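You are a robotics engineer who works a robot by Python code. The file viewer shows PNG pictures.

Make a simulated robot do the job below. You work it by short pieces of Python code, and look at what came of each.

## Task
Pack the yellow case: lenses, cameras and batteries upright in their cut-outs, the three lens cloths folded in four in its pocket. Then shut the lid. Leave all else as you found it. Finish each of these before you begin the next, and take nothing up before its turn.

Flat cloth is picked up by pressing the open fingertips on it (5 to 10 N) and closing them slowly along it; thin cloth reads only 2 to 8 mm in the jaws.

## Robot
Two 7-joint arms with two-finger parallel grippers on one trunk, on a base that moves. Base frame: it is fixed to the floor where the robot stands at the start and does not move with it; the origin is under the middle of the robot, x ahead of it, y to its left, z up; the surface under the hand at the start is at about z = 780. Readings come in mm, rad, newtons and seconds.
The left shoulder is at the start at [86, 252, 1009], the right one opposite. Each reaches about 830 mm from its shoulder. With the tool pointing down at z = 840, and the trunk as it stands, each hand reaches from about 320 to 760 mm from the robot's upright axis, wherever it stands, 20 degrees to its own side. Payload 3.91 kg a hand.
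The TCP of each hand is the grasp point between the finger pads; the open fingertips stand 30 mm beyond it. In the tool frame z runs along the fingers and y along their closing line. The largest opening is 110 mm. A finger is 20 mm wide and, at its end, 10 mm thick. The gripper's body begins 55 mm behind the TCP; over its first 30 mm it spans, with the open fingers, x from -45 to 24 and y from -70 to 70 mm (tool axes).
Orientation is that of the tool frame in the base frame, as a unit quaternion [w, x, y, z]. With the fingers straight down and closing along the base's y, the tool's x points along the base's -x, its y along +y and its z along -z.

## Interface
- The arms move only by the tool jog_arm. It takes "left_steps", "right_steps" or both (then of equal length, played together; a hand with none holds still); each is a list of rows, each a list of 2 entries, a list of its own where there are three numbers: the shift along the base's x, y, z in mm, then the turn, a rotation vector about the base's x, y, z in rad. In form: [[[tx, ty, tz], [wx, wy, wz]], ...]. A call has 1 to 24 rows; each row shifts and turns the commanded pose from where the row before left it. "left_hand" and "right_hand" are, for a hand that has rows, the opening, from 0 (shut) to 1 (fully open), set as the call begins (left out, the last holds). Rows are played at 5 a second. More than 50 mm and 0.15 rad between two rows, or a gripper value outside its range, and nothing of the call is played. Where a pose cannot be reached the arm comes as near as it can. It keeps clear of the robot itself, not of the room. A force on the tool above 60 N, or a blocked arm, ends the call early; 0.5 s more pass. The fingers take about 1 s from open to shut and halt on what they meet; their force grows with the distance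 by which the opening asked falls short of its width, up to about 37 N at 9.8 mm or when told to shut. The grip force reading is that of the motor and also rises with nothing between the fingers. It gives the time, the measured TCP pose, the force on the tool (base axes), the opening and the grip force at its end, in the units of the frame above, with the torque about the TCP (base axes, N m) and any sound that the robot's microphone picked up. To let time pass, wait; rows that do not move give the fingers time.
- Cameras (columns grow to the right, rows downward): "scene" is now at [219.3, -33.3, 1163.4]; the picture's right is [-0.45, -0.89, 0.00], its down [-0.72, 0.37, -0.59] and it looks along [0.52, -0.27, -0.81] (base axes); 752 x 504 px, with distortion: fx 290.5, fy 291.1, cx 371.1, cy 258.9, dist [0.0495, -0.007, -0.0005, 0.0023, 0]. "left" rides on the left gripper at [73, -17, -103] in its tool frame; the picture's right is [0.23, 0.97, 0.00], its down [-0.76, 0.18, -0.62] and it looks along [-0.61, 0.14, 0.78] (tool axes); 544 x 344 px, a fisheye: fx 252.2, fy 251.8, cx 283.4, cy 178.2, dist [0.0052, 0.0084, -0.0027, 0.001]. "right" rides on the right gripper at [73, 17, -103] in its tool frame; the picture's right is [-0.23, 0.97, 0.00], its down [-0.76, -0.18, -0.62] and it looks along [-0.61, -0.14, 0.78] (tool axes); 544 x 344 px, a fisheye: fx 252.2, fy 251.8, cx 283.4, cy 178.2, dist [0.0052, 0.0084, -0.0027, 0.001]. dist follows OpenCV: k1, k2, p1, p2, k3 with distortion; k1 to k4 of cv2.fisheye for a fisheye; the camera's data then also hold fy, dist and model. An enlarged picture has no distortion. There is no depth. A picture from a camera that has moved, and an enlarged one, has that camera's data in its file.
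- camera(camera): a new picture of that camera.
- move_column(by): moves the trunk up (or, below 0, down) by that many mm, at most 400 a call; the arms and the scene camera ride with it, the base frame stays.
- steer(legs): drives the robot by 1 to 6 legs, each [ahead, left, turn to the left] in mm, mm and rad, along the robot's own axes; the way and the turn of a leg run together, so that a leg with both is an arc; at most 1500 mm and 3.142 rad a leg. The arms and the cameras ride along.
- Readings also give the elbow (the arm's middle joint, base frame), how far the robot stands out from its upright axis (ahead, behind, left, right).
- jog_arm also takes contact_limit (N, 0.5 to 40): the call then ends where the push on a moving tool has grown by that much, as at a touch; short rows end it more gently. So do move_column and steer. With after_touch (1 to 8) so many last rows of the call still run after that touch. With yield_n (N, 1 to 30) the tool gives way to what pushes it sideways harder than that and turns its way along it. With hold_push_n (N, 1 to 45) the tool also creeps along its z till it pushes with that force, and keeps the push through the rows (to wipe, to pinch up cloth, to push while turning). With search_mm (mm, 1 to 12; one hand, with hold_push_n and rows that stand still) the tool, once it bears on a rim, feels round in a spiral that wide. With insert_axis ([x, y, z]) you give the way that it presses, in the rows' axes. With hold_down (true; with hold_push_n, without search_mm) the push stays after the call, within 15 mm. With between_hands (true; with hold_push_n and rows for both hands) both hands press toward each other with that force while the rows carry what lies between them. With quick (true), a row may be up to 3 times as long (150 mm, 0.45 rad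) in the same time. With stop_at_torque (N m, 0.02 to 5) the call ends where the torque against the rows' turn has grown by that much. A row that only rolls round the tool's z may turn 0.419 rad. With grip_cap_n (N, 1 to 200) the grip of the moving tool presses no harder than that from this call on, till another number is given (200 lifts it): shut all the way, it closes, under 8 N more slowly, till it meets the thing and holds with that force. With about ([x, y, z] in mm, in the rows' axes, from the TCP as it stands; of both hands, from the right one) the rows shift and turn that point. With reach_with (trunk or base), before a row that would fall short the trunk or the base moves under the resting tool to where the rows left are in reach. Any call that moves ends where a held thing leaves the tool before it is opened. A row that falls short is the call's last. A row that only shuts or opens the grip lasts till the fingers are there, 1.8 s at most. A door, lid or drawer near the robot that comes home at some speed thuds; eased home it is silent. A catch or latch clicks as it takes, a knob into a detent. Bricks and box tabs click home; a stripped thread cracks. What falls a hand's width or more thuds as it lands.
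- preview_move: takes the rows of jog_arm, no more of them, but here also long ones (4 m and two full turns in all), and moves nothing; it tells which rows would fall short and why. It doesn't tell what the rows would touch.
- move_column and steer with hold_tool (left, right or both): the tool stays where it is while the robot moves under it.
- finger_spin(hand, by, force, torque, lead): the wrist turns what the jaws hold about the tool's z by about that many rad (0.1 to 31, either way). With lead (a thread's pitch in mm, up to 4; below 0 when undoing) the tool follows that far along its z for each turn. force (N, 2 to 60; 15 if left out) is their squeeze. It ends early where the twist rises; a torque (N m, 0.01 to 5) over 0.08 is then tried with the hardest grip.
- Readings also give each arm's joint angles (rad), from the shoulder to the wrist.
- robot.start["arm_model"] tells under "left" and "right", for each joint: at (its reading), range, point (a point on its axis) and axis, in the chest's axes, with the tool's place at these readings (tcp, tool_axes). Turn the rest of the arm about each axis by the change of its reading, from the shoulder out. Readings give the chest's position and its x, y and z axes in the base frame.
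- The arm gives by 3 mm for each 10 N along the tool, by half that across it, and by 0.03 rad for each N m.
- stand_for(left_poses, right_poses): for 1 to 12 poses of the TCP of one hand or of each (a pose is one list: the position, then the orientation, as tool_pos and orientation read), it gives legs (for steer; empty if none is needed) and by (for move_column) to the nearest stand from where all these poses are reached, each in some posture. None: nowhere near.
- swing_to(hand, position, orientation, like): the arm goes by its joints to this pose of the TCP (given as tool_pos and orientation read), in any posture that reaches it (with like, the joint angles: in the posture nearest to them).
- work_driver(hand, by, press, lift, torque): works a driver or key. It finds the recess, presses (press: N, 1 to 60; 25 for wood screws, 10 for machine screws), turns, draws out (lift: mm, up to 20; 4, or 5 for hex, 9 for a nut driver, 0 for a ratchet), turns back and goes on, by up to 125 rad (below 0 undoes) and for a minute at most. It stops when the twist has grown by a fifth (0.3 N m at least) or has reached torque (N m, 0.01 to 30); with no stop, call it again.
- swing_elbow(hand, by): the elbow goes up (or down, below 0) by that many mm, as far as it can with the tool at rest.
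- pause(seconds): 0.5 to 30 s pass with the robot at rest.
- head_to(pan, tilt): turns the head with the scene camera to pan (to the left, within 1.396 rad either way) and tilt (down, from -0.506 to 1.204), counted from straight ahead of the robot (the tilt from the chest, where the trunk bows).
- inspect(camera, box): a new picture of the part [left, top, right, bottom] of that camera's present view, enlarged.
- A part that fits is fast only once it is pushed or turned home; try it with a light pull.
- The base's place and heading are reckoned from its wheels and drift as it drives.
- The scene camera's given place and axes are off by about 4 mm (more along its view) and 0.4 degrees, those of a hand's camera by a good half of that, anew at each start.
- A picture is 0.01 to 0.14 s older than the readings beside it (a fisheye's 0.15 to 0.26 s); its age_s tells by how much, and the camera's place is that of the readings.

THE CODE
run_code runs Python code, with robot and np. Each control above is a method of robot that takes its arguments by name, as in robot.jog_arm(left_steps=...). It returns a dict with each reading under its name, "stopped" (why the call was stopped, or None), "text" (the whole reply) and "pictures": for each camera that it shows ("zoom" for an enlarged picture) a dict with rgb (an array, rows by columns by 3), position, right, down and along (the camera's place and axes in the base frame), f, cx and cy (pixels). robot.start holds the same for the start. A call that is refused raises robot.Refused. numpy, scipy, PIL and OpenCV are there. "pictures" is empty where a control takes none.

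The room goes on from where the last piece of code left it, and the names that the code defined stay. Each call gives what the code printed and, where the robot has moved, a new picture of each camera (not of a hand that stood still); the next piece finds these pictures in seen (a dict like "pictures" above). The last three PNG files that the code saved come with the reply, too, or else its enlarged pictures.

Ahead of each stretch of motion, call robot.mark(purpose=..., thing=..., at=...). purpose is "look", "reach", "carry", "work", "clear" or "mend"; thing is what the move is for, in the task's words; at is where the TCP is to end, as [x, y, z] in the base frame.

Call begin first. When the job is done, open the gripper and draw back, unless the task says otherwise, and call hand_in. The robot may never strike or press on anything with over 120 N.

Request:
begin()

```text
The code runs in /workdir/runs/start0.
time_s: 0.0
left_tool_pos: [427.5, -50.4, 1030.3]
left_orientation: [-0.001, 0.002, 1.0, 0.001]
left_wrist_force: [0.0, 0.0, 0.0]
left_ft_torque: [0.0, 0.0, 0.0]
left_gripper_width: 110.0
left_grasp_force: 0.1
left_joint angles: [2.625, 0.077, -1.435, 1.532, 2.011, -1.745, 1.52]
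left_elbow: [387.0, 247.9, 1155.2]
right_tool_pos: [304.2, -409.2, 1055.6]
right_orientation: [0.001, 0.005, 1.0, 0.002]
right_wrist_force: [0.0, 0.0, 0.0]
right_ft_torque: [0.0, 0.0, 0.0]
right_gripper_width: 110.0
right_grasp_force: 0.0
right_joint angles: [1.105, 2.101, 0.037, 2.15, 2.29, -1.74, 0.527]
right_elbow: [31.9, -538.0, 1172.9]
trunk travel left (down, up): [-269.0, 245.0]
robot x, y, heading: [2.9, -2.1, -0.001]
stands out: [480.0, 320.0, 320.0, 620.0]
chest position: [69.4, -0.1, 1020.9]
chest axes: [[0.8169, 0.0, -0.5767], [0.0, 1.0, 0.0], [0.5767, 0.0, 0.8169]]
head pan, tilt: [-0.469, 0.946]
at 0 s; pictures: scene, right, left
```

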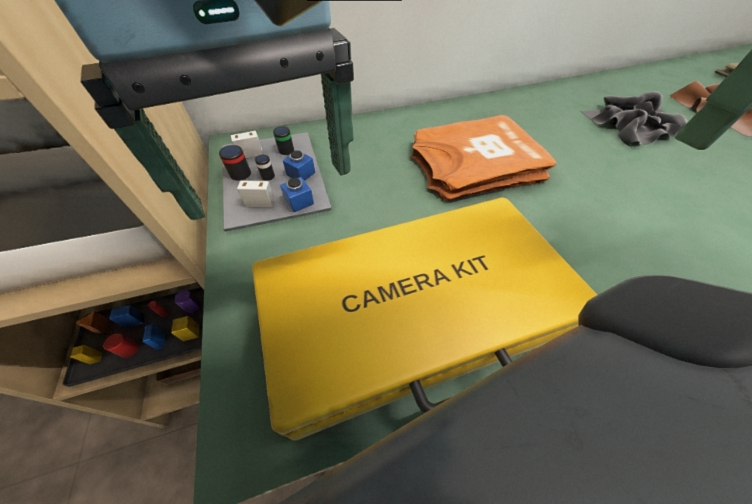

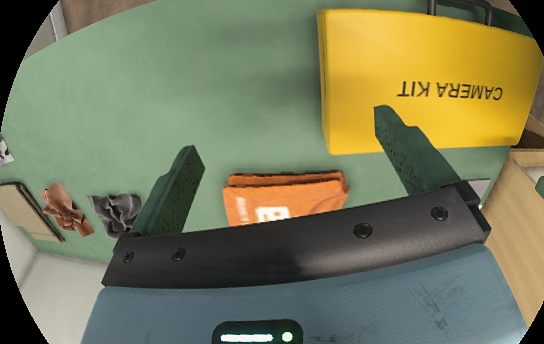

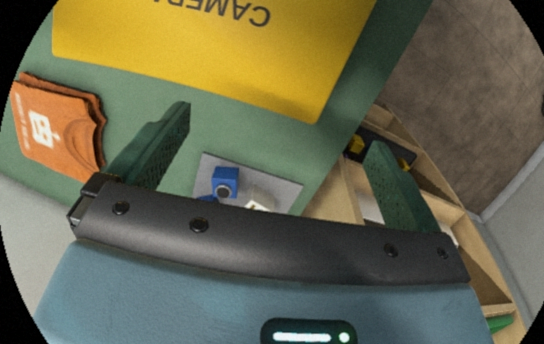

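```python
import numpy as np, cv2, os
from PIL import Image
print(os.getcwd())
s=robot.start
print(s.keys())
for k,p in s['pictures'].items():
    print(k,{a:(b if a!='rgb' else b.shape) for a,b in p.items()})
print(s['arm_model'])
print([m for m in dir(robot) if not m.startswith('_')])
r=robot.inspect(camera='scene',box=[200,110,360,240])
print(r['text'])
print({a:(b if a!='rgb' else b.shape) for a,b in r['pictures']['zoom'].items()})
r2=robot.inspect(camera='scene',box=[560,30,752,170])
r3=robot.inspect(camera='scene',box=[240,250,620,460])
```

```text
/workdir/runs/start0
dict_keys(['stopped', 'text', 'time_s', 'left_tool_pos', 'left_orientation', 'left_wrist_force', 'left_ft_torque', 'left_gripper_width', 'left_grasp_force', 'left_joint angles', 'left_elbow', 'right_tool_pos', 'right_orientation', 'right_wrist_force', 'right_ft_torque', 'right_gripper_width', 'right_grasp_force', 'right_joint angles', 'right_elbow', 'trunk travel left (down, up)', 'robot x, y, heading', 'stands out', 'chest position', 'chest axes', 'head pan, tilt', 'pictures', 'arm_model'])
scene {'position': array([ 219.3,  -33.3, 1163.4]), 'right': array([-0.4529, -0.8915,  0.    ]), 'down': array([-0.7229,  0.3673, -0.5852]), 'along': array([ 0.5217, -0.2651, -0.8109]), 'f': 290.5, 'cx': 371.1, 'cy': 258.9, 'fy': 291.1, 'dist': array([ 0.0495, -0.007 , -0.0005,  0.0023,  0.    ]), 'model': 'radial', 'age_s': 0.027, 'rgb': (504, 752, 3)}
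right {'position': array([ 230.4, -392.2, 1158.6]), 'right': array([0.2381, 0.9712, 0.0033]), 'down': array([ 0.7583, -0.188 ,  0.6242]), 'along': array([ 0.6068, -0.1461, -0.7813]), 'f': 252.2, 'cx': 283.4, 'cy': 178.2, 'fy': 251.8, 'dist': array([ 0.0052,  0.0084, -0.0027,  0.001 ]), 'model': 'fisheye', 'age_s': 0.211, 'rgb': (344, 544, 3)}
left {'position': array([ 354.2,  -67.5, 1133. ]), 'right': array([-0.2233,  0.9748,  0.0012]), 'down': array([0.7632, 0.174 , 0.6222]), 'along': array([ 0.6063,  0.1399, -0.7829]), 'f': 252.2, 'cx': 283.4, 'cy': 178.2, 'fy': 251.8, 'dist': array([ 0.0052,  0.0084, -0.0027,  0.001 ]), 'model': 'fisheye', 'age_s': 0.198, 'rgb': (344, 544, 3)}
{'left': {'at': [2.62463, 0.07732, -1.43501, 1.53205, 2.00992, -1.74498, 1.52105], 'range': [[-1.15192, 2.96706], [-0.40143, 2.56563], [-2.56563, 2.56563], [0.03491, 2.51327], [-2.86234, 2.86234], [-2.00713, 2.00713], [-3.00197, 3.00197]], 'point': [[20.0, 182.0, 0.0], [20.0, 252.0, 0.0], [69.2, 259.7, 86.5], [181.6, 248.0, 292.5], [190.5, 154.8, 334.7], [177.8, -50.8, 369.5], [209.4, -50.7, 324.5]], 'axis': [[0.0, -1.0, 0.0], [-0.8694, 0.0, 0.4942], [-0.4927, -0.0772, -0.8668], [0.8665, -0.1349, -0.4806], [0.0607, 0.9841, -0.1668], [-0.8168, -0.047, -0.575], [-0.5755, -0.002, 0.8178]], 'slides': [False, False, False, False, False, False, False], 'tcp': [287.1, -50.4, 214.1], 'tool_axes': [[-0.8178, 0.0027, -0.5755], [0.0011, 1.0, 0.0032], [0.5755, 0.002, -0.8178]]}, 'right': {'at': [1.10549, 2.1019, 0.03613, 2.14972, 2.28935, -1.74079, 0.52779], 'range': [[-1.15192, 2.96706], [-0.40143, 2.56563], [-2.56563, 2.56563], [0.03491, 2.51327], [-2.86234, 2.86234], [-2.00713, 2.00713], [-3.00197, 3.00197]], 'point': [[20.0, -182.0, 0.0], [20.0, -252.0, 0.0], [-25.2, -338.1, 22.7], [-118.0, -538.4, 102.8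], [-63.5, -511.9, 185.9], [61.8, -410.2, 318.5], [93.6, -409.9, 273.6]], 'axis': [[0.0, -1.0, 0.0], [-0.4487, 0.0, -0.8937], [-0.4526, -0.8623, 0.2273], [-0.7863, 0.5061, 0.3544], [0.5997, 0.487, 0.635], [0.4057, -0.869, 0.2834], [0.5784, 0.0039, -0.8158]], 'slides': [False, False, False, False, False, False, False], 'tcp': [171.6, -409.4, 163.5], 'tool_axes': [[-0.8158, 0.0101, -0.5783], [0.0059, 0.9999, 0.009], [0.5784, 0.0039, -0.8158]]}}
['Refused', 'start']
3.93 times; it has an f, cx and cy of its own
{'position': array([ 219.3,  -33.3, 1163.4]), 'right': array([-0.4529, -0.8915,  0.    ]), 'down': array([-0.7229,  0.3673, -0.5852]), 'along': array([ 0.5217, -0.2651, -0.8109]), 'f': 1141.4, 'cx': 729.9, 'cy': 576.3, 'age_s': 0.027, 'rgb': (503, 752, 3)}
at 0 s; pictures: 002_zoom.png, 003_zoom.png, 004_zoom.png
```

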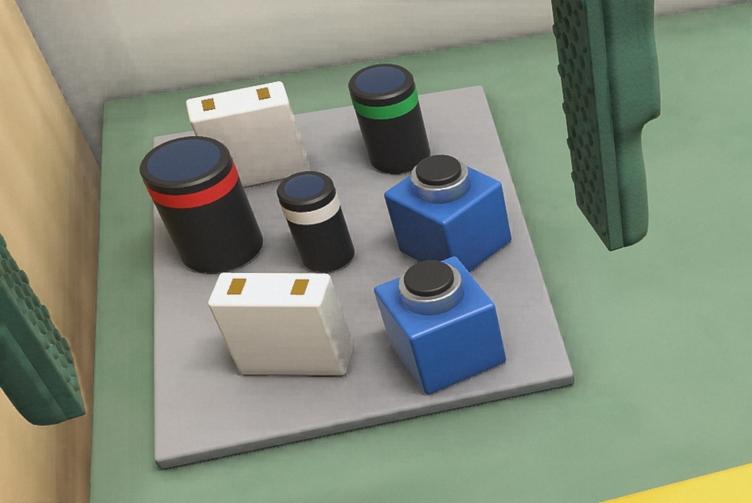

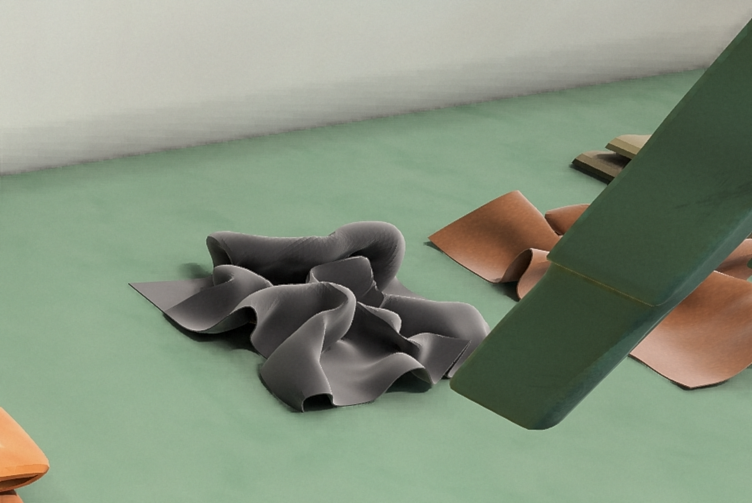

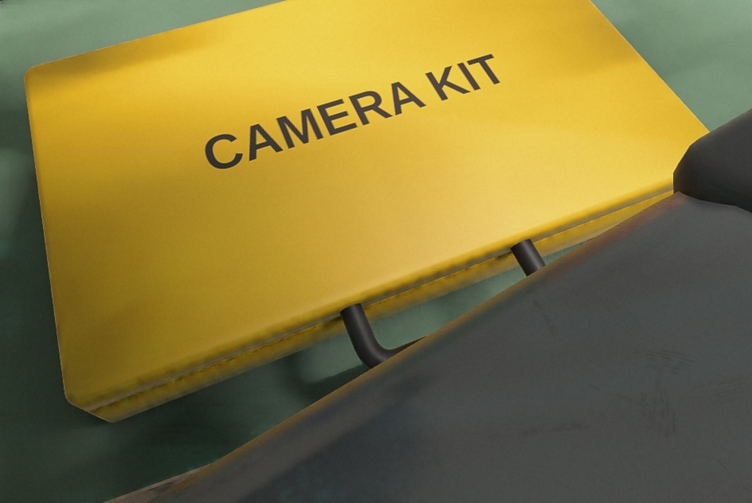

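```python
from scipy.spatial.transform import Rotation as R
def ray(p,uv):
    uv=np.array(uv,float).reshape(-1,1,2)
    K=np.array([[p['f'],0,p['cx']],[0,p.get('fy',p['f']),p['cy']],[0,0,1.]])
    if 'dist' in p and p.get('model')=='fisheye':
        n=cv2.fisheye.undistortPoints(uv,K,np.array(p['dist'],float)).reshape(-1,2)
    elif 'dist' in p:
        n=cv2.undistortPointsIter(uv,K,np.array(p['dist'],float),None,None,(3,100,1e-9)).reshape(-1,2)
    else:
        n=(uv.reshape(-1,2)-[p['cx'],p['cy']])/p['f']
    d=n[:,:1]*p['right']+n[:,1:]*p['down']+p['along']
    return d/np.linalg.norm(d,axis=1,keepdims=True)
def onz(p,uv,z):
    d=ray(p,uv); t=(z-p['position'][2])/d[:,2]
    return (p['position']+d*t[:,None])
def proj(p,X):
    X=np.array(X,float).reshape(-1,3)-p['position']
    c=np.stack([X@p['right'],X@p['down'],X@p['along']],1)
    K=np.array([[p['f'],0,p['cx']],[0,p.get('fy',p['f']),p['cy']],[0,0,1.]])
    if 'dist' in p and p.get('model')=='fisheye':
        r=np.hypot(c[:,0],c[:,1]); th=np.arctan2(r,c[:,2]); k=p['dist']
        td=th*(1+k[0]*th**2+k[1]*th**4+k[2]*th**6+k[3]*th**8)
        return np.stack([K[0,0]*td*c[:,0]/r+K[0,2],K[1,1]*td*c[:,1]/r+K[1,2]],1)
    D=np.array(p['dist'],float) if 'dist' in p else np.zeros(5)
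    return cv2.projectPoints(c,np.zeros(3),np.zeros(3),K,D)[0].reshape(-1,2)
def tri(*obs):
    A=np.zeros((3,3));b=np.zeros(3);ds=[]
    for p,uv in obs:
        d=ray(p,uv)[0];M=np.eye(3)-np.outer(d,d);A+=M;b+=M@p['position'];ds.append((M,p['position']))
    X=np.linalg.solve(A,b)
    return X.round(1),[round(float(np.linalg.norm(M@(X-c))),1) for M,c in ds]
np.set_printoptions(suppress=True,precision=3,linewidth=160)
S0=robot.start['pictures']
z_tray=r['pictures']['zoom']; z_case=r3['pictures']['zoom']
a=robot.inspect(camera='right',box=[300,0,544,170])['pictures']['zoom']
b=robot.inspect(camera='right',box=[0,110,170,260])['pictures']['zoom']
c=robot.inspect(camera='left',box=[170,110,330,230])['pictures']['zoom']
print(tri((S0['scene'],(254,264)),(S0['left'],(316,123))))
print(tri((S0['scene'],(505,198)),(S0['left'],(53,56)),(S0['right'],(331,155))))
print(onz(S0['scene'],[(224,230),(331,208),(320,132),(209,134),(195,500)],780))
```

```text
(array([476.1,   2.4, 857.2]), [1.2, 1.2])
(array([ 431.4, -370.9,  857.5]), [5.8, 2.9, 6.4])
[[ 636.516   41.108  780.   ]
 [ 603.506 -144.875  780.   ]
 [ 845.999 -217.237  780.   ]
 [ 948.223   13.65   780.   ]
 [ 282.336  131.847  780.   ]]
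at 0 s; pictures: 005_zoom.png, 006_zoom.png, 007_zoom.png
```

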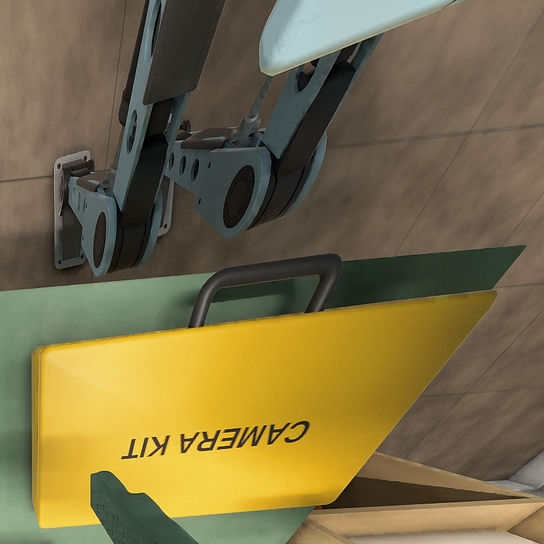

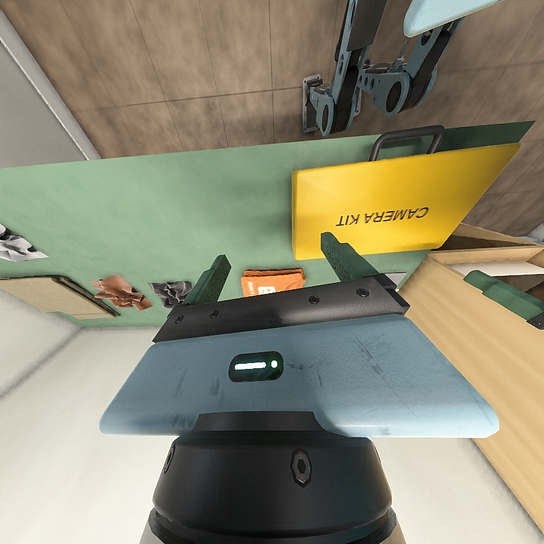

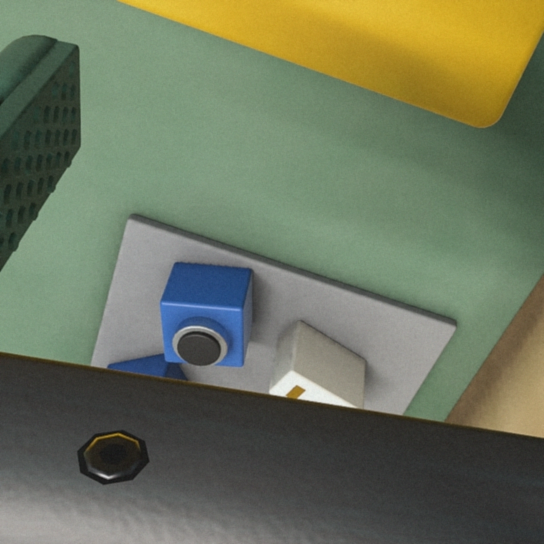

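```python
robot.mark(purpose="look",thing="lens cloths",at=[304,-409,1056])
r=robot.head_to(pan=-1.1,tilt=0.35)
print(r['text'])
S1=r['pictures'] if r['pictures'] else None
print(S1 and S1.keys())
```

```text
time_s: 1.4
left_tool_pos: [427.5, -50.5, 1030.3]
left_orientation: [-0.001, 0.002, 1.0, 0.001]
left_wrist_force: [-0.1, 0.0, 0.0]
left_ft_torque: [0.01, -0.02, 0.0]
left_gripper_width: 110.0
left_grasp_force: 0.0
left_joint angles: [2.625, 0.077, -1.435, 1.532, 2.011, -1.745, 1.522]
left_elbow: [387.0, 247.9, 1155.2]
right_tool_pos: [304.2, -409.2, 1055.6]
right_orientation: [0.001, 0.005, 1.0, 0.002]
right_wrist_force: [0.1, 0.0, 0.0]
right_ft_torque: [0.01, 0.01, 0.0]
right_gripper_width: 110.0
right_grasp_force: 0.1
right_joint angles: [1.105, 2.101, 0.037, 2.15, 2.29, -1.74, 0.527]
right_elbow: [31.9, -538.0, 1172.9]
trunk travel left (down, up): [-269.0, 245.0]
robot x, y, heading: [2.9, -2.1, -0.001]
stands out: [480.0, 320.0, 320.0, 620.0]
chest position: [69.4, -0.1, 1020.9]
chest axes: [[0.8169, 0.0, -0.5767], [0.0, 1.0, 0.0], [0.5767, 0.0, 0.8169]]
head pan, tilt: [-1.1, 0.353]
None
at 1 s; pictures: scene
```

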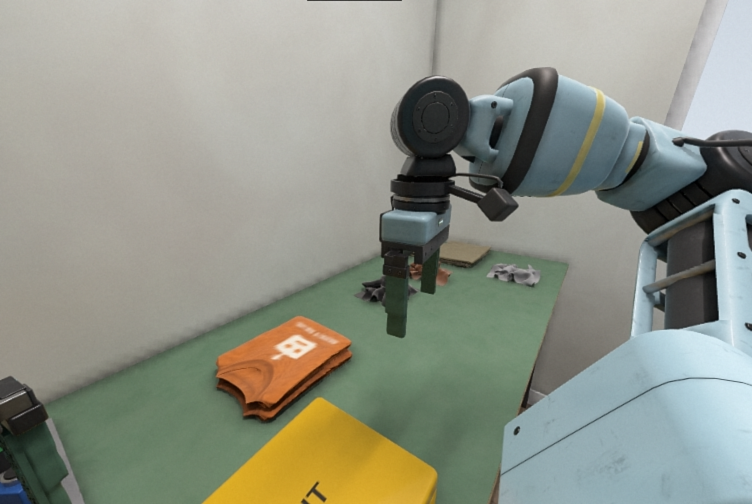

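```python
S1=seen['scene']
print({k:v for k,v in S1.items() if k!='rgb'})
z1=robot.inspect(camera='scene',box=[420,225,580,310])['pictures']['zoom']
z2=robot.inspect(camera='scene',box=[330,230,490,330])['pictures']['zoom']
for n,uv in dict(grey=(373,292),orange=(430,275),white=(512,275),stack=(462,255),tab_corner=(568,262),tab_front=(522,410),tab_back=(380,257),tab_back2=(55,400),shirt1=(299,317),shirt2=(351,342),shirt3=(263,420),shirt4=(218,380)).items():
    print(n,onz(S1,uv,780))
print(onz(S1,[(321,397),(437,471)],857))
print(onz(S0['scene'],[(254,264),(505,198),(597,293),(274,430)],857))
print(onz(S0['scene'],[(637,120),(700,95)],785))
```

```text
{'position': array([ 196.5,  -83.9, 1214.8]), 'right': array([-0.891, -0.454,  0.   ]), 'down': array([-0.157,  0.307, -0.939]), 'along': array([ 0.426, -0.836, -0.345]), 'f': 290.5, 'cx': 371.1, 'cy': 258.9, 'fy': 291.1, 'dist': array([ 0.05 , -0.007, -0.001,  0.002,  0.   ]), 'model': 'radial', 'age_s': 0.049}
grey [[ 584.604 -858.608  780.   ]]
orange [[  457.375 -1083.02    780.   ]]
white [[  187.701 -1222.021   780.   ]]
stack [[  395.082 -1368.343   780.   ]]
tab_corner [[   -4.912 -1473.439   780.   ]]
tab_front [[ 141.848 -566.518  780.   ]]
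tab_back [[  710.488 -1178.2     780.   ]]
tab_back2 [[ 911.375 -206.827  780.   ]]
shirt1 [[ 700.373 -626.042  780.   ]]
shirt2 [[ 511.743 -593.8    780.   ]]
shirt3 [[ 536.012 -339.38   780.   ]]
shirt4 [[ 688.596 -367.18   780.   ]]
[[ 426.769 -363.698  857.   ]
 [ 238.672 -337.748  857.   ]]
[[ 477.03     3.602  857.   ]
 [ 425.778 -364.223  857.   ]
 [ 253.459 -345.857  857.   ]
 [ 286.893   30.834  857.   ]]
[[  536.218  -875.216   785.   ]
 [  538.861 -1097.038   785.   ]]
at 1 s; pictures: 010_zoom.png, 011_zoom.png
```

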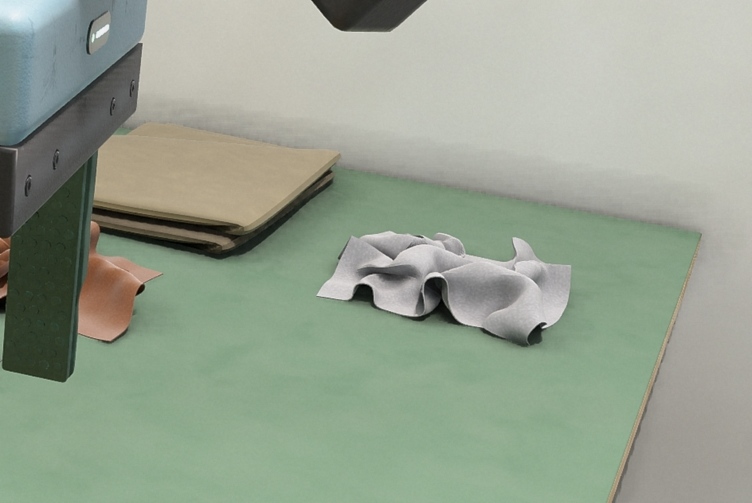

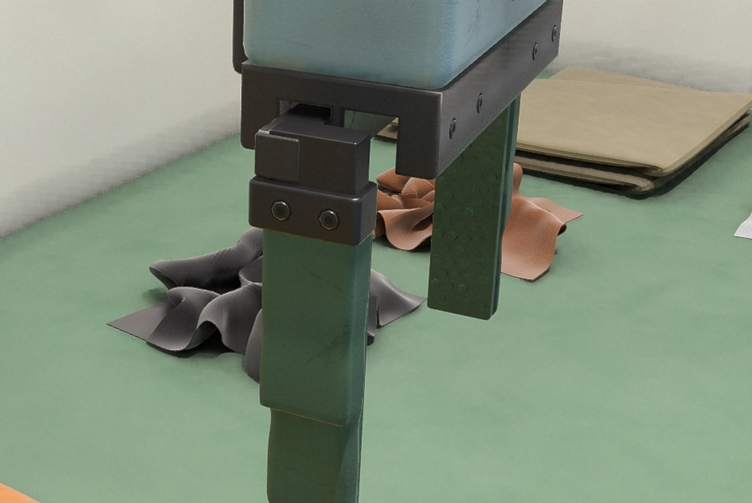

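```python
zr=a; zl=c
print('tray FL',tri((z_tray,(157,462)),(zl,(457,322))))
print('tray FR',tri((z_tray,(573,378)),(zl,(132,215))))
print('cam top',tri((z_tray,(429,276)),(zl,(199,348))))
print(onz(z_tray,[(157,462),(573,378),(483,86),(155,137)],786))
for n,uv in dict(red=(186,160),white=(306,188),green=(382,80),camA=(429,276),camB=(439,168),batA=(270,289),batB=(237,101)).items():
    print(n,[onz(z_tray,uv,z)[0].round(0) for z in (820,835,850)])
for n,uv in dict(red=(219,250),white=(327,257),green=(400,155),camA1=(428,393),camA2=(506,364),batA1=(241,375),batA2=(346,375)).items():
    print(n,onz(z_tray,uv,786)[0].round(0))
print('handle L root',tri((z_case,(350,310)),(zr,(313,310))))
print('handle R root',tri((z_case,(521,246)),(zr,(196,325))))
print('handle L bend',tri((z_case,(377,355)),(zr,(330,264))))
print('FL corner',tri((z_case,(66,400)),(zr,(496,291))))
print('FR corner',tri((S1,(437,471)),(zr,(40,348))))
print('BR corner',tri((S1,(321,397)),(zr,(42,527)),(S0['scene'],(505,198))))
print('BL corner',tri((z_case,(26,70)),(zr,(334,501)),(zl,(492,127))))
for n,p in dict(zr=zr,zl=zl,z_case=z_case,z_tray=z_tray).items():
    Image.fromarray(p['rgb']).resize((p['rgb'].shape[1]*2,p['rgb'].shape[0]*2),Image.LANCZOS).save(n+'.png')
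```

```text
tray FL (array([636.2,  38.5, 779.7]), [2.6, 2.6])
tray FR (array([ 600.6, -146.9,  782. ]), [2.6, 2.6])
cam top (array([ 645.5, -100.9,  825.8]), [2.6, 2.6])
[[ 631.373   39.736  786.   ]
 [ 596.869 -143.112  786.   ]
 [ 846.723 -188.459  786.   ]
 [ 881.763   -5.872  786.   ]]
red [array([795., -18., 820.]), array([770., -19., 835.]), array([744., -20., 850.])]
white [array([745., -66., 820.]), array([722., -65., 835.]), array([699., -64., 850.])]
green [array([ 820., -128.,  820.]), array([ 794., -124.,  835.]), array([ 768., -120.,  850.])]
camA [array([ 654., -100.,  820.]), array([635., -97., 835.]), array([616., -94., 850.])]
camB [array([ 731., -130.,  820.]), array([ 708., -126.,  835.]), array([ 686., -121.,  850.])]
batA [array([678., -32., 820.]), array([658., -32., 835.]), array([638., -33., 850.])]
batB [array([836., -53., 820.]), array([809., -52., 835.]), array([782., -52., 850.])]
red [765. -16. 786.]
white [735. -64. 786.]
green [ 803. -124.  786.]
camA1 [618. -80. 786.]
camA2 [ 620. -119.  786.]
batA1 [669.  -6. 786.]
batA2 [647. -49. 786.]
handle L root (array([ 269.7, -106. ,  843.8]), [4.7, 4.7])
handle R root (array([ 255.6, -205.9,  845. ]), [4.8, 4.8])
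handle L bend (array([ 243.4, -106.5,  844. ]), [2.2, 2.2])
FL corner (array([293.7,  34. , 849.6]), [3.4, 3.4])
FR corner (array([ 241.5, -346.6,  844.5]), [1.3, 1.3])
BR corner (array([ 432.7, -369.3,  853.2]), [3.2, 6.5, 3.7])
BL corner (array([482.1,   2. , 856.1]), [3.1, 6.0, 4.2])
at 1 s; pictures: zl.png, z_case.png, z_tray.png
```

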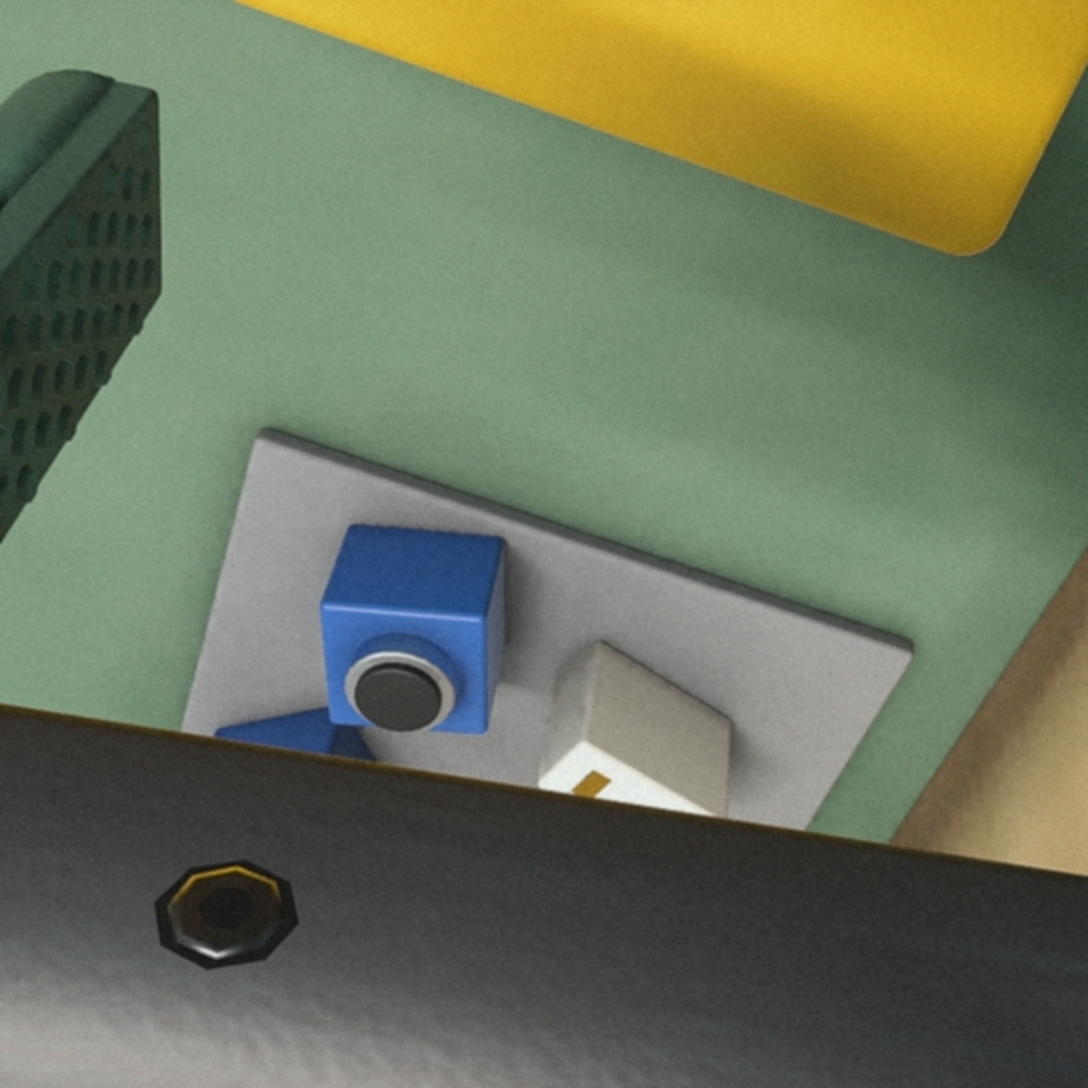

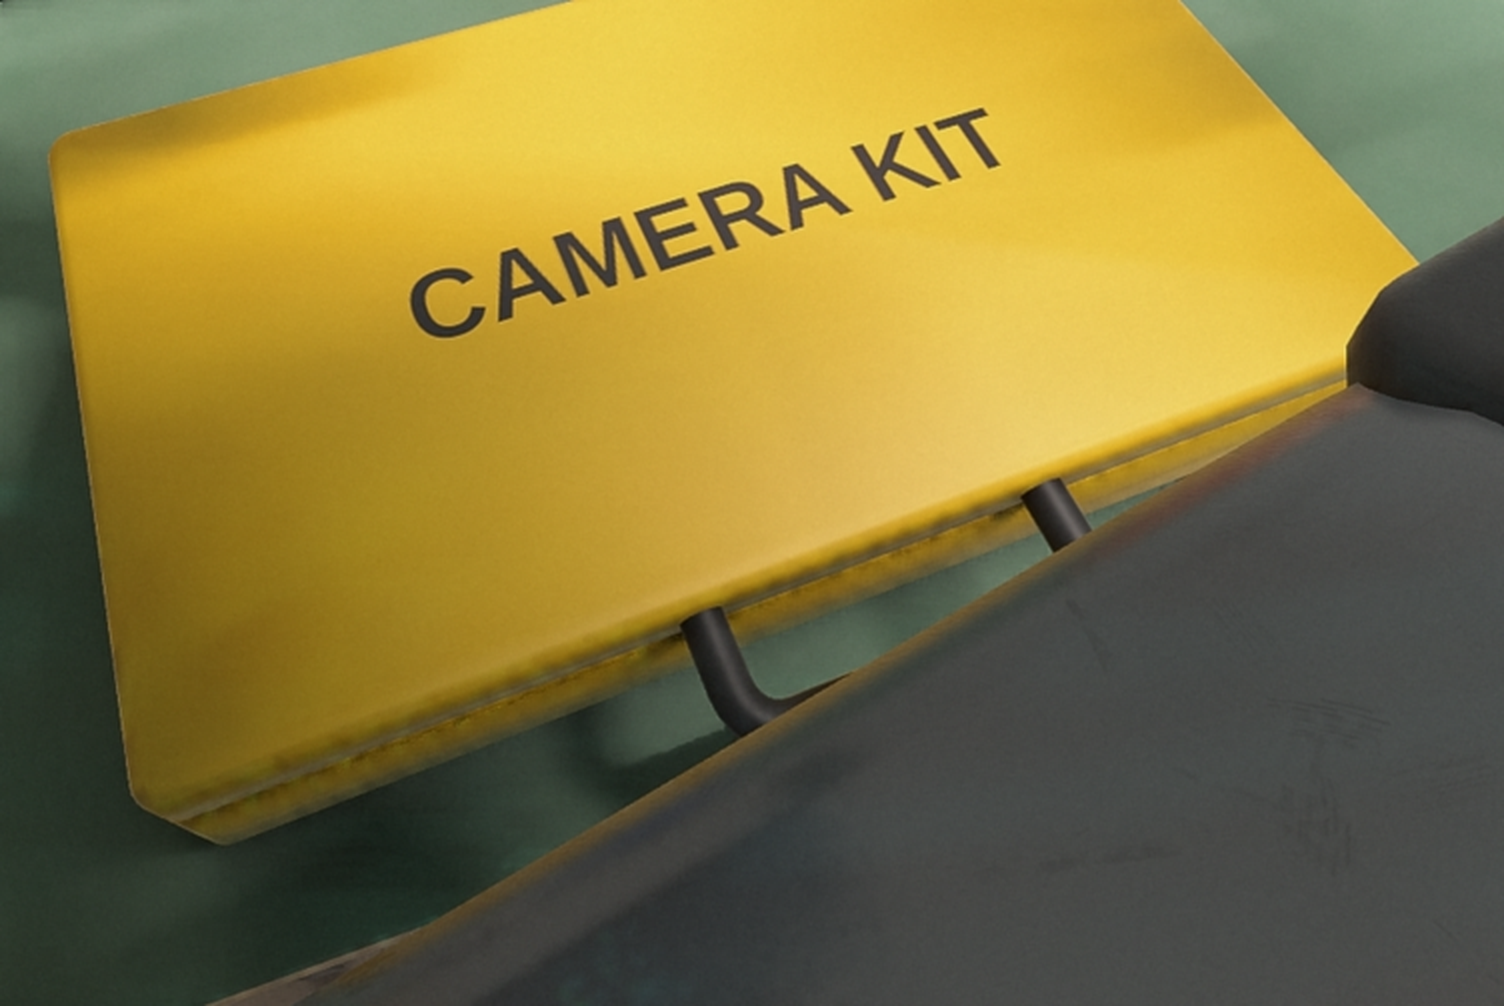

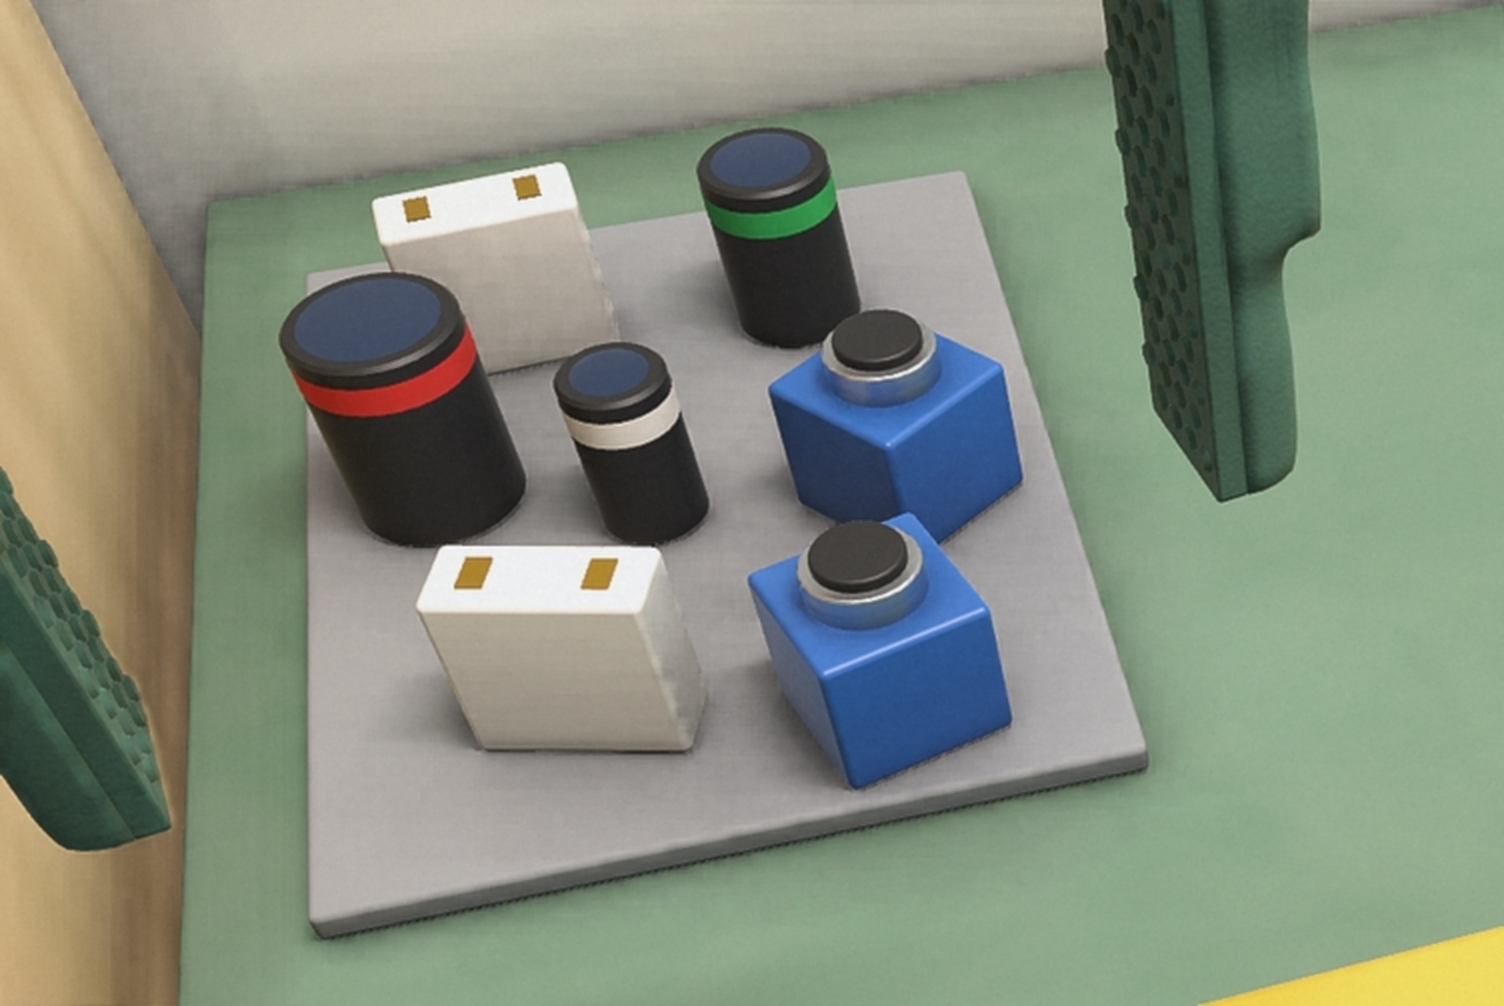

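```python
print(onz(zr,[(0,291),(260,268),(527,246)],780))
zl2=robot.inspect(camera='left',box=[290,0,544,300])['pictures']['zoom']
zr2=robot.inspect(camera='right',box=[400,0,520,60])['pictures']['zoom']
zr3=robot.inspect(camera='right',box=[0,130,150,250])['pictures']['zoom']
```

```text
[[ 189.105 -371.699  780.   ]
 [ 235.143 -115.034  780.   ]
 [ 280.434  131.183  780.   ]]
at 1 s; pictures: 012_zoom.png, 013_zoom.png, 014_zoom.png
```

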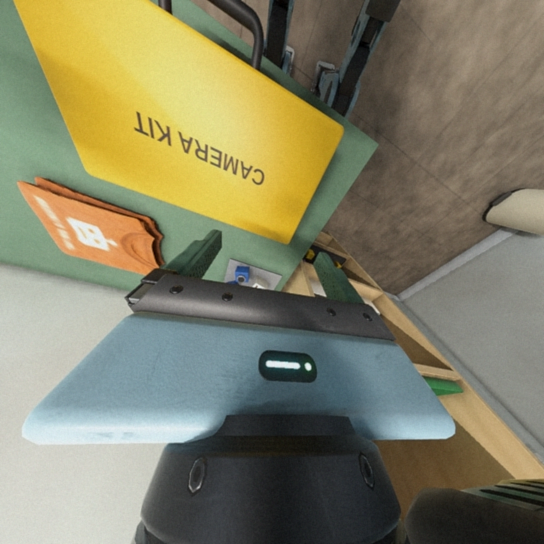

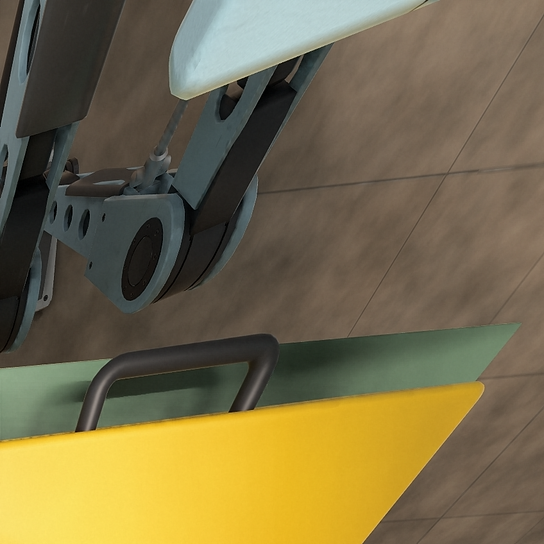

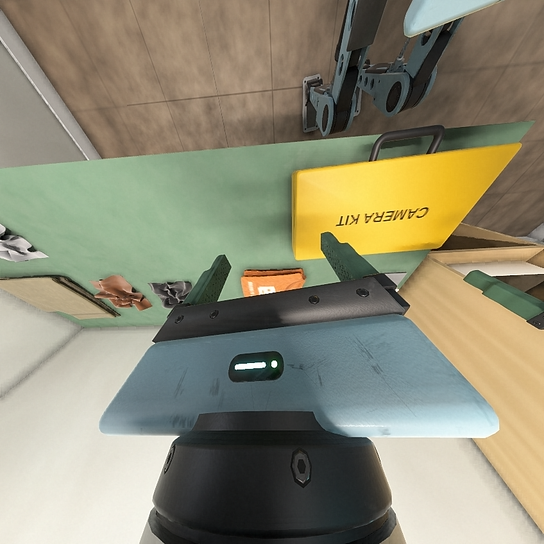

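```python
T0=np.array([280.4,131.2]); ang=np.radians(-10.3)
U=np.array([np.cos(ang),np.sin(ang)]); V=np.array([-np.sin(ang),np.cos(ang)])
def tab(X):
    X=np.array(X,float).reshape(-1,np.shape(X)[-1]); return np.stack([(X[:,:2]-T0)@U,(X[:,:2]-T0)@V],1)
for p,uvs in ((S0['scene'],[(0,45),(100,165),(203,288)]),(zr3,[(432,256),(490,305),(540,352)]),(zl2,[(322,232),(300,268)])):
    d=ray(p,uvs); print(p['position'],np.degrees(np.arctan2(d[:,1],d[:,0])),np.degrees(np.arcsin(d[:,2])))
zs=robot.inspect(camera='right',box=[440,100,544,260])['pictures']['zoom']
Image.fromarray(S0['scene']['rgb']).resize((1504,1008),Image.LANCZOS).save('s0.png')
Image.fromarray(zr3['rgb']).resize((1088,1088),Image.LANCZOS).save('zr3.png')
Image.fromarray(zl2['rgb']).resize((1088,1088),Image.LANCZOS).save('zl2.png')
def qdown(yaw):
    # fingers down, tool rotated by yaw about base z from the closing-along-y pose
    return R.from_rotvec([0,0,yaw])*R.from_matrix(np.diag([-1,1,-1.]))
def wxyz(r):
    q=r.as_quat(); return [float(q[3]),float(q[0]),float(q[1]),float(q[2])]
def rot(q): return R.from_quat([q[1],q[2],q[3],q[0]])
for P in ([[830,-50,850]],[[830,-50,850],[803,-124,850],[330,-50,850]],[[830,-50,850],[803,-124,850],[330,-300,850],[330,-50,850]]):
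    rr=robot.stand_for(left_poses=[p+wxyz(qdown(0)) for p in P]); print(rr['text'])
rr=robot.stand_for(left_poses=[[230,-151,862]+wxyz(qdown(-np.pi/2-0.14))]); print(rr['text'])
rr=robot.stand_for(right_poses=[[230,-151,862]+wxyz(qdown(np.pi/2-0.14))]); print(rr['text'])
```

```text
[ 219.3  -33.3 1163.4] [19.529 20.23  21.617] [-13.784 -27.048 -48.71 ]
[ 230.4 -392.2 1158.6] [53.636 50.537 48.373] [-31.939 -17.756  -9.009]
[ 354.2  -67.5 1133. ] [59.43  33.364] [-60.761 -51.424]
legs: [[75.0, -150.0, 0.0], [0.0, 0.0, -0.524]]
by: 0.0
legs: [[375.0, 450.0, 0.0], [0.0, 0.0, -1.571]]
by: 0.0
legs: [[150.0, 375.0, 0.0], [0.0, 0.0, -1.571]]
by: -100.0
legs: []
by: 100.0
legs: []
by: 200.0
at 1 s; pictures: scene, s0.png, zr3.png, zl2.png
```

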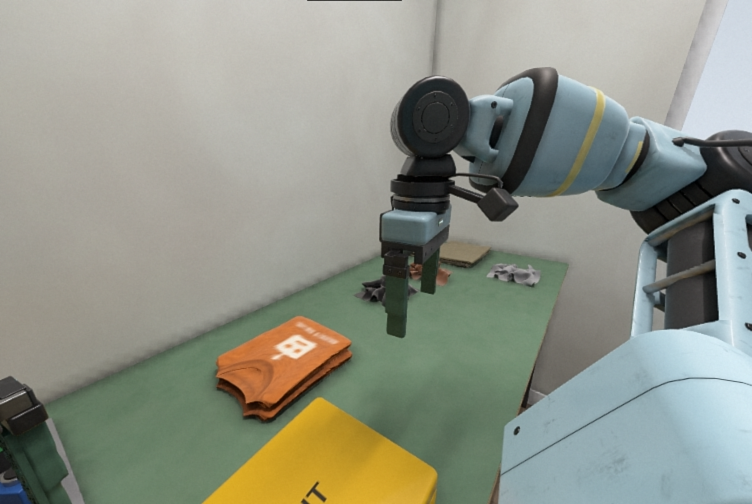

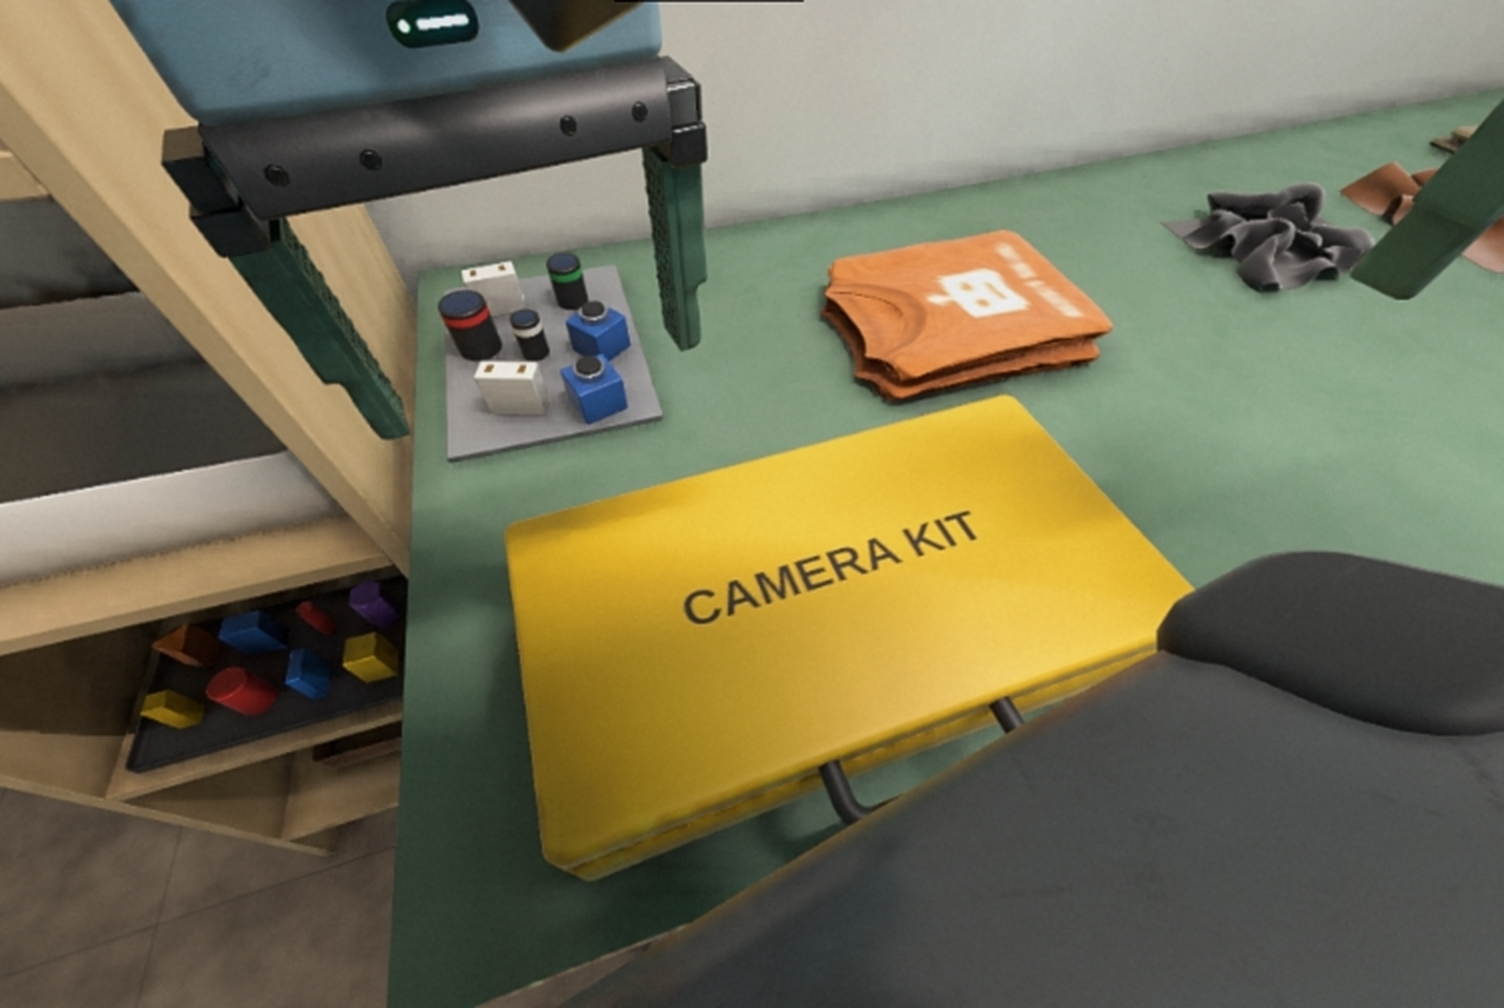

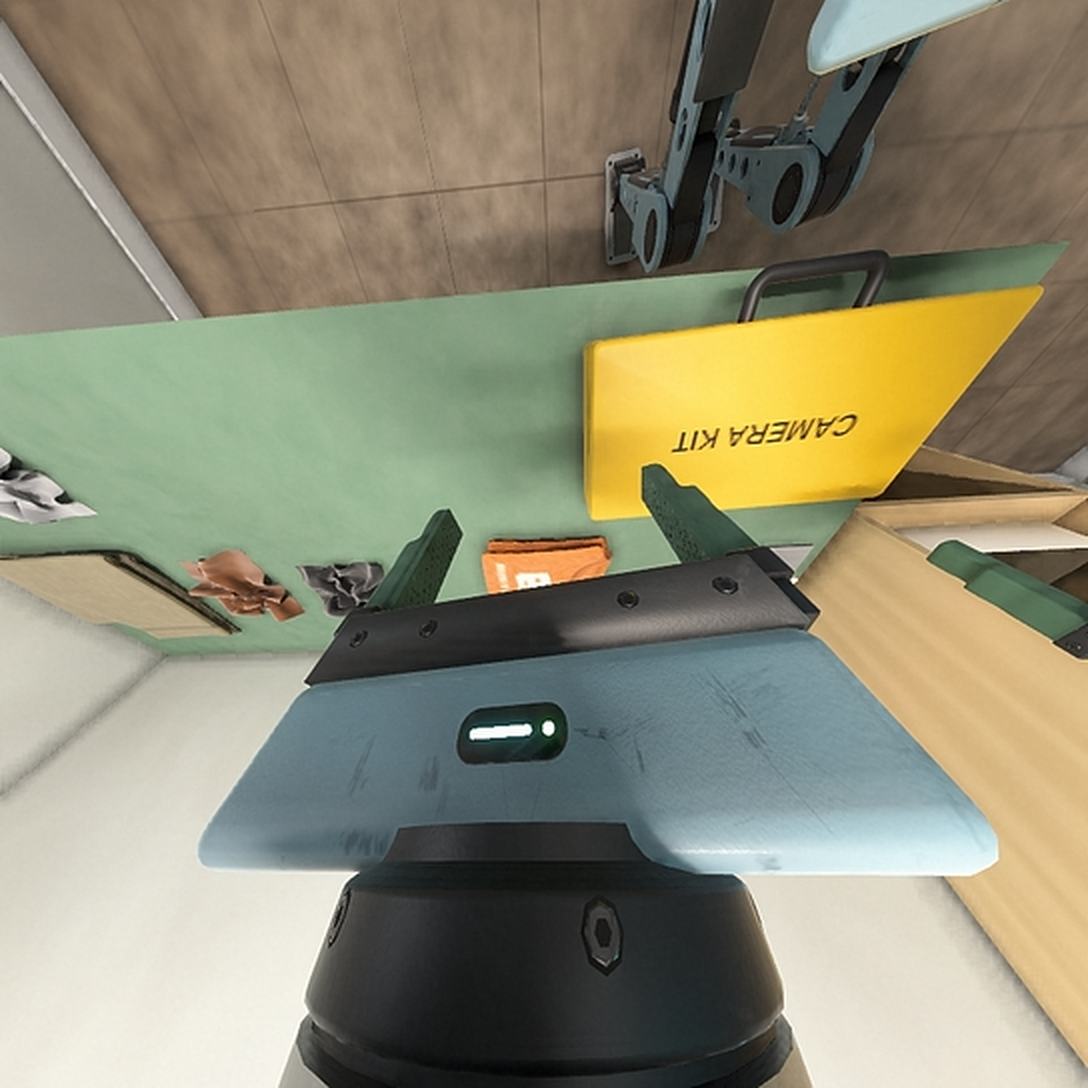

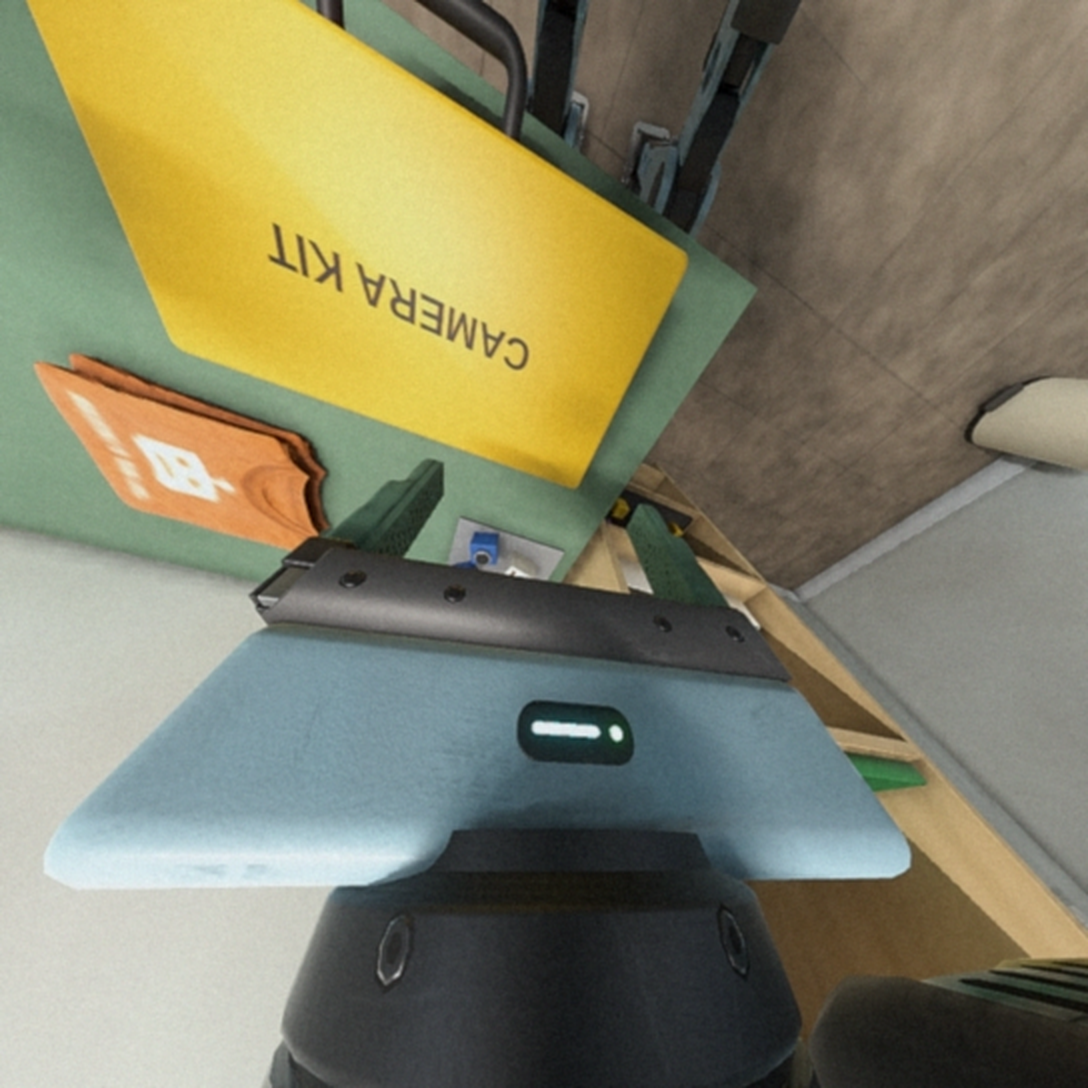

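```python
robot.mark(purpose="reach",thing="case lid handle",at=[230,-151,854])
r=robot.move_column(by=200,hold_tool='left')
print(r['text'])
r=robot.head_to(pan=-0.3,tilt=1.0)
print(r['text'])
```

```text
time_s: 5.0
left_tool_pos: [427.9, -50.0, 1028.5]
left_orientation: [-0.003, 0.002, 1.0, 0.0]
left_wrist_force: [0.2, 0.0, 0.0]
left_ft_torque: [0.0, 0.02, 0.0]
left_gripper_width: 110.0
left_grasp_force: 0.0
left_joint angles: [2.063, 0.073, -1.784, 1.574, 1.77, -1.375, 1.456]
left_elbow: [365.9, 247.2, 1273.2]
right_tool_pos: [304.6, -409.4, 1255.0]
right_orientation: [-0.001, 0.005, 1.0, 0.002]
right_wrist_force: [0.1, 0.3, 0.0]
right_ft_torque: [-0.03, 0.0, 0.0]
right_gripper_width: 110.0
right_grasp_force: 0.0
right_joint angles: [0.518, 2.101, 0.202, 2.04, 2.239, -1.688, 0.517]
right_elbow: [28.3, -536.0, 1391.1]
trunk travel left (down, up): [-469.0, 45.0]
robot x, y, heading: [2.9, -2.1, -0.001]
stands out: [480.0, 280.0, 320.0, 620.0]
chest position: [18.1, 0.1, 1221.1]
chest axes: [[0.9552, 0.0, -0.2961], [0.0, 1.0, 0.0], [0.2961, 0.0, 0.9552]]
head pan, tilt: [-1.1, 0.353]
time_s: 6.6
left_tool_pos: [428.0, -50.0, 1029.9]
left_orientation: [-0.002, 0.002, 1.0, 0.0]
left_wrist_force: [0.0, 0.2, 0.0]
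left_ft_torque: [-0.03, 0.01, 0.0]
left_gripper_width: 110.0
left_grasp_force: 0.1
left_joint angles: [2.066, 0.075, -1.782, 1.574, 1.772, -1.377, 1.457]
left_elbow: [365.9, 247.2, 1273.2]
right_tool_pos: [304.2, -409.4, 1255.1]
right_orientation: [0.0, 0.005, 1.0, 0.002]
right_wrist_force: [-0.2, 0.2, 0.0]
right_ft_torque: [-0.03, -0.02, 0.01]
right_gripper_width: 110.0
right_grasp_force: 0.1
right_joint angles: [0.52, 2.101, 0.201, 2.04, 2.239, -1.688, 0.517]
right_elbow: [28.3, -536.0, 1391.1]
trunk travel left (down, up): [-469.0, 45.0]
robot x, y, heading: [2.9, -2.1, -0.001]
stands out: [480.0, 280.0, 320.0, 620.0]
chest position: [17.9, 0.1, 1221.1]
chest axes: [[0.9552, 0.0, -0.296], [0.0, 1.0, 0.0], [0.296, 0.0, 0.9552]]
head pan, tilt: [-0.3, 1.0]
at 7 s; pictures: scene, right
```

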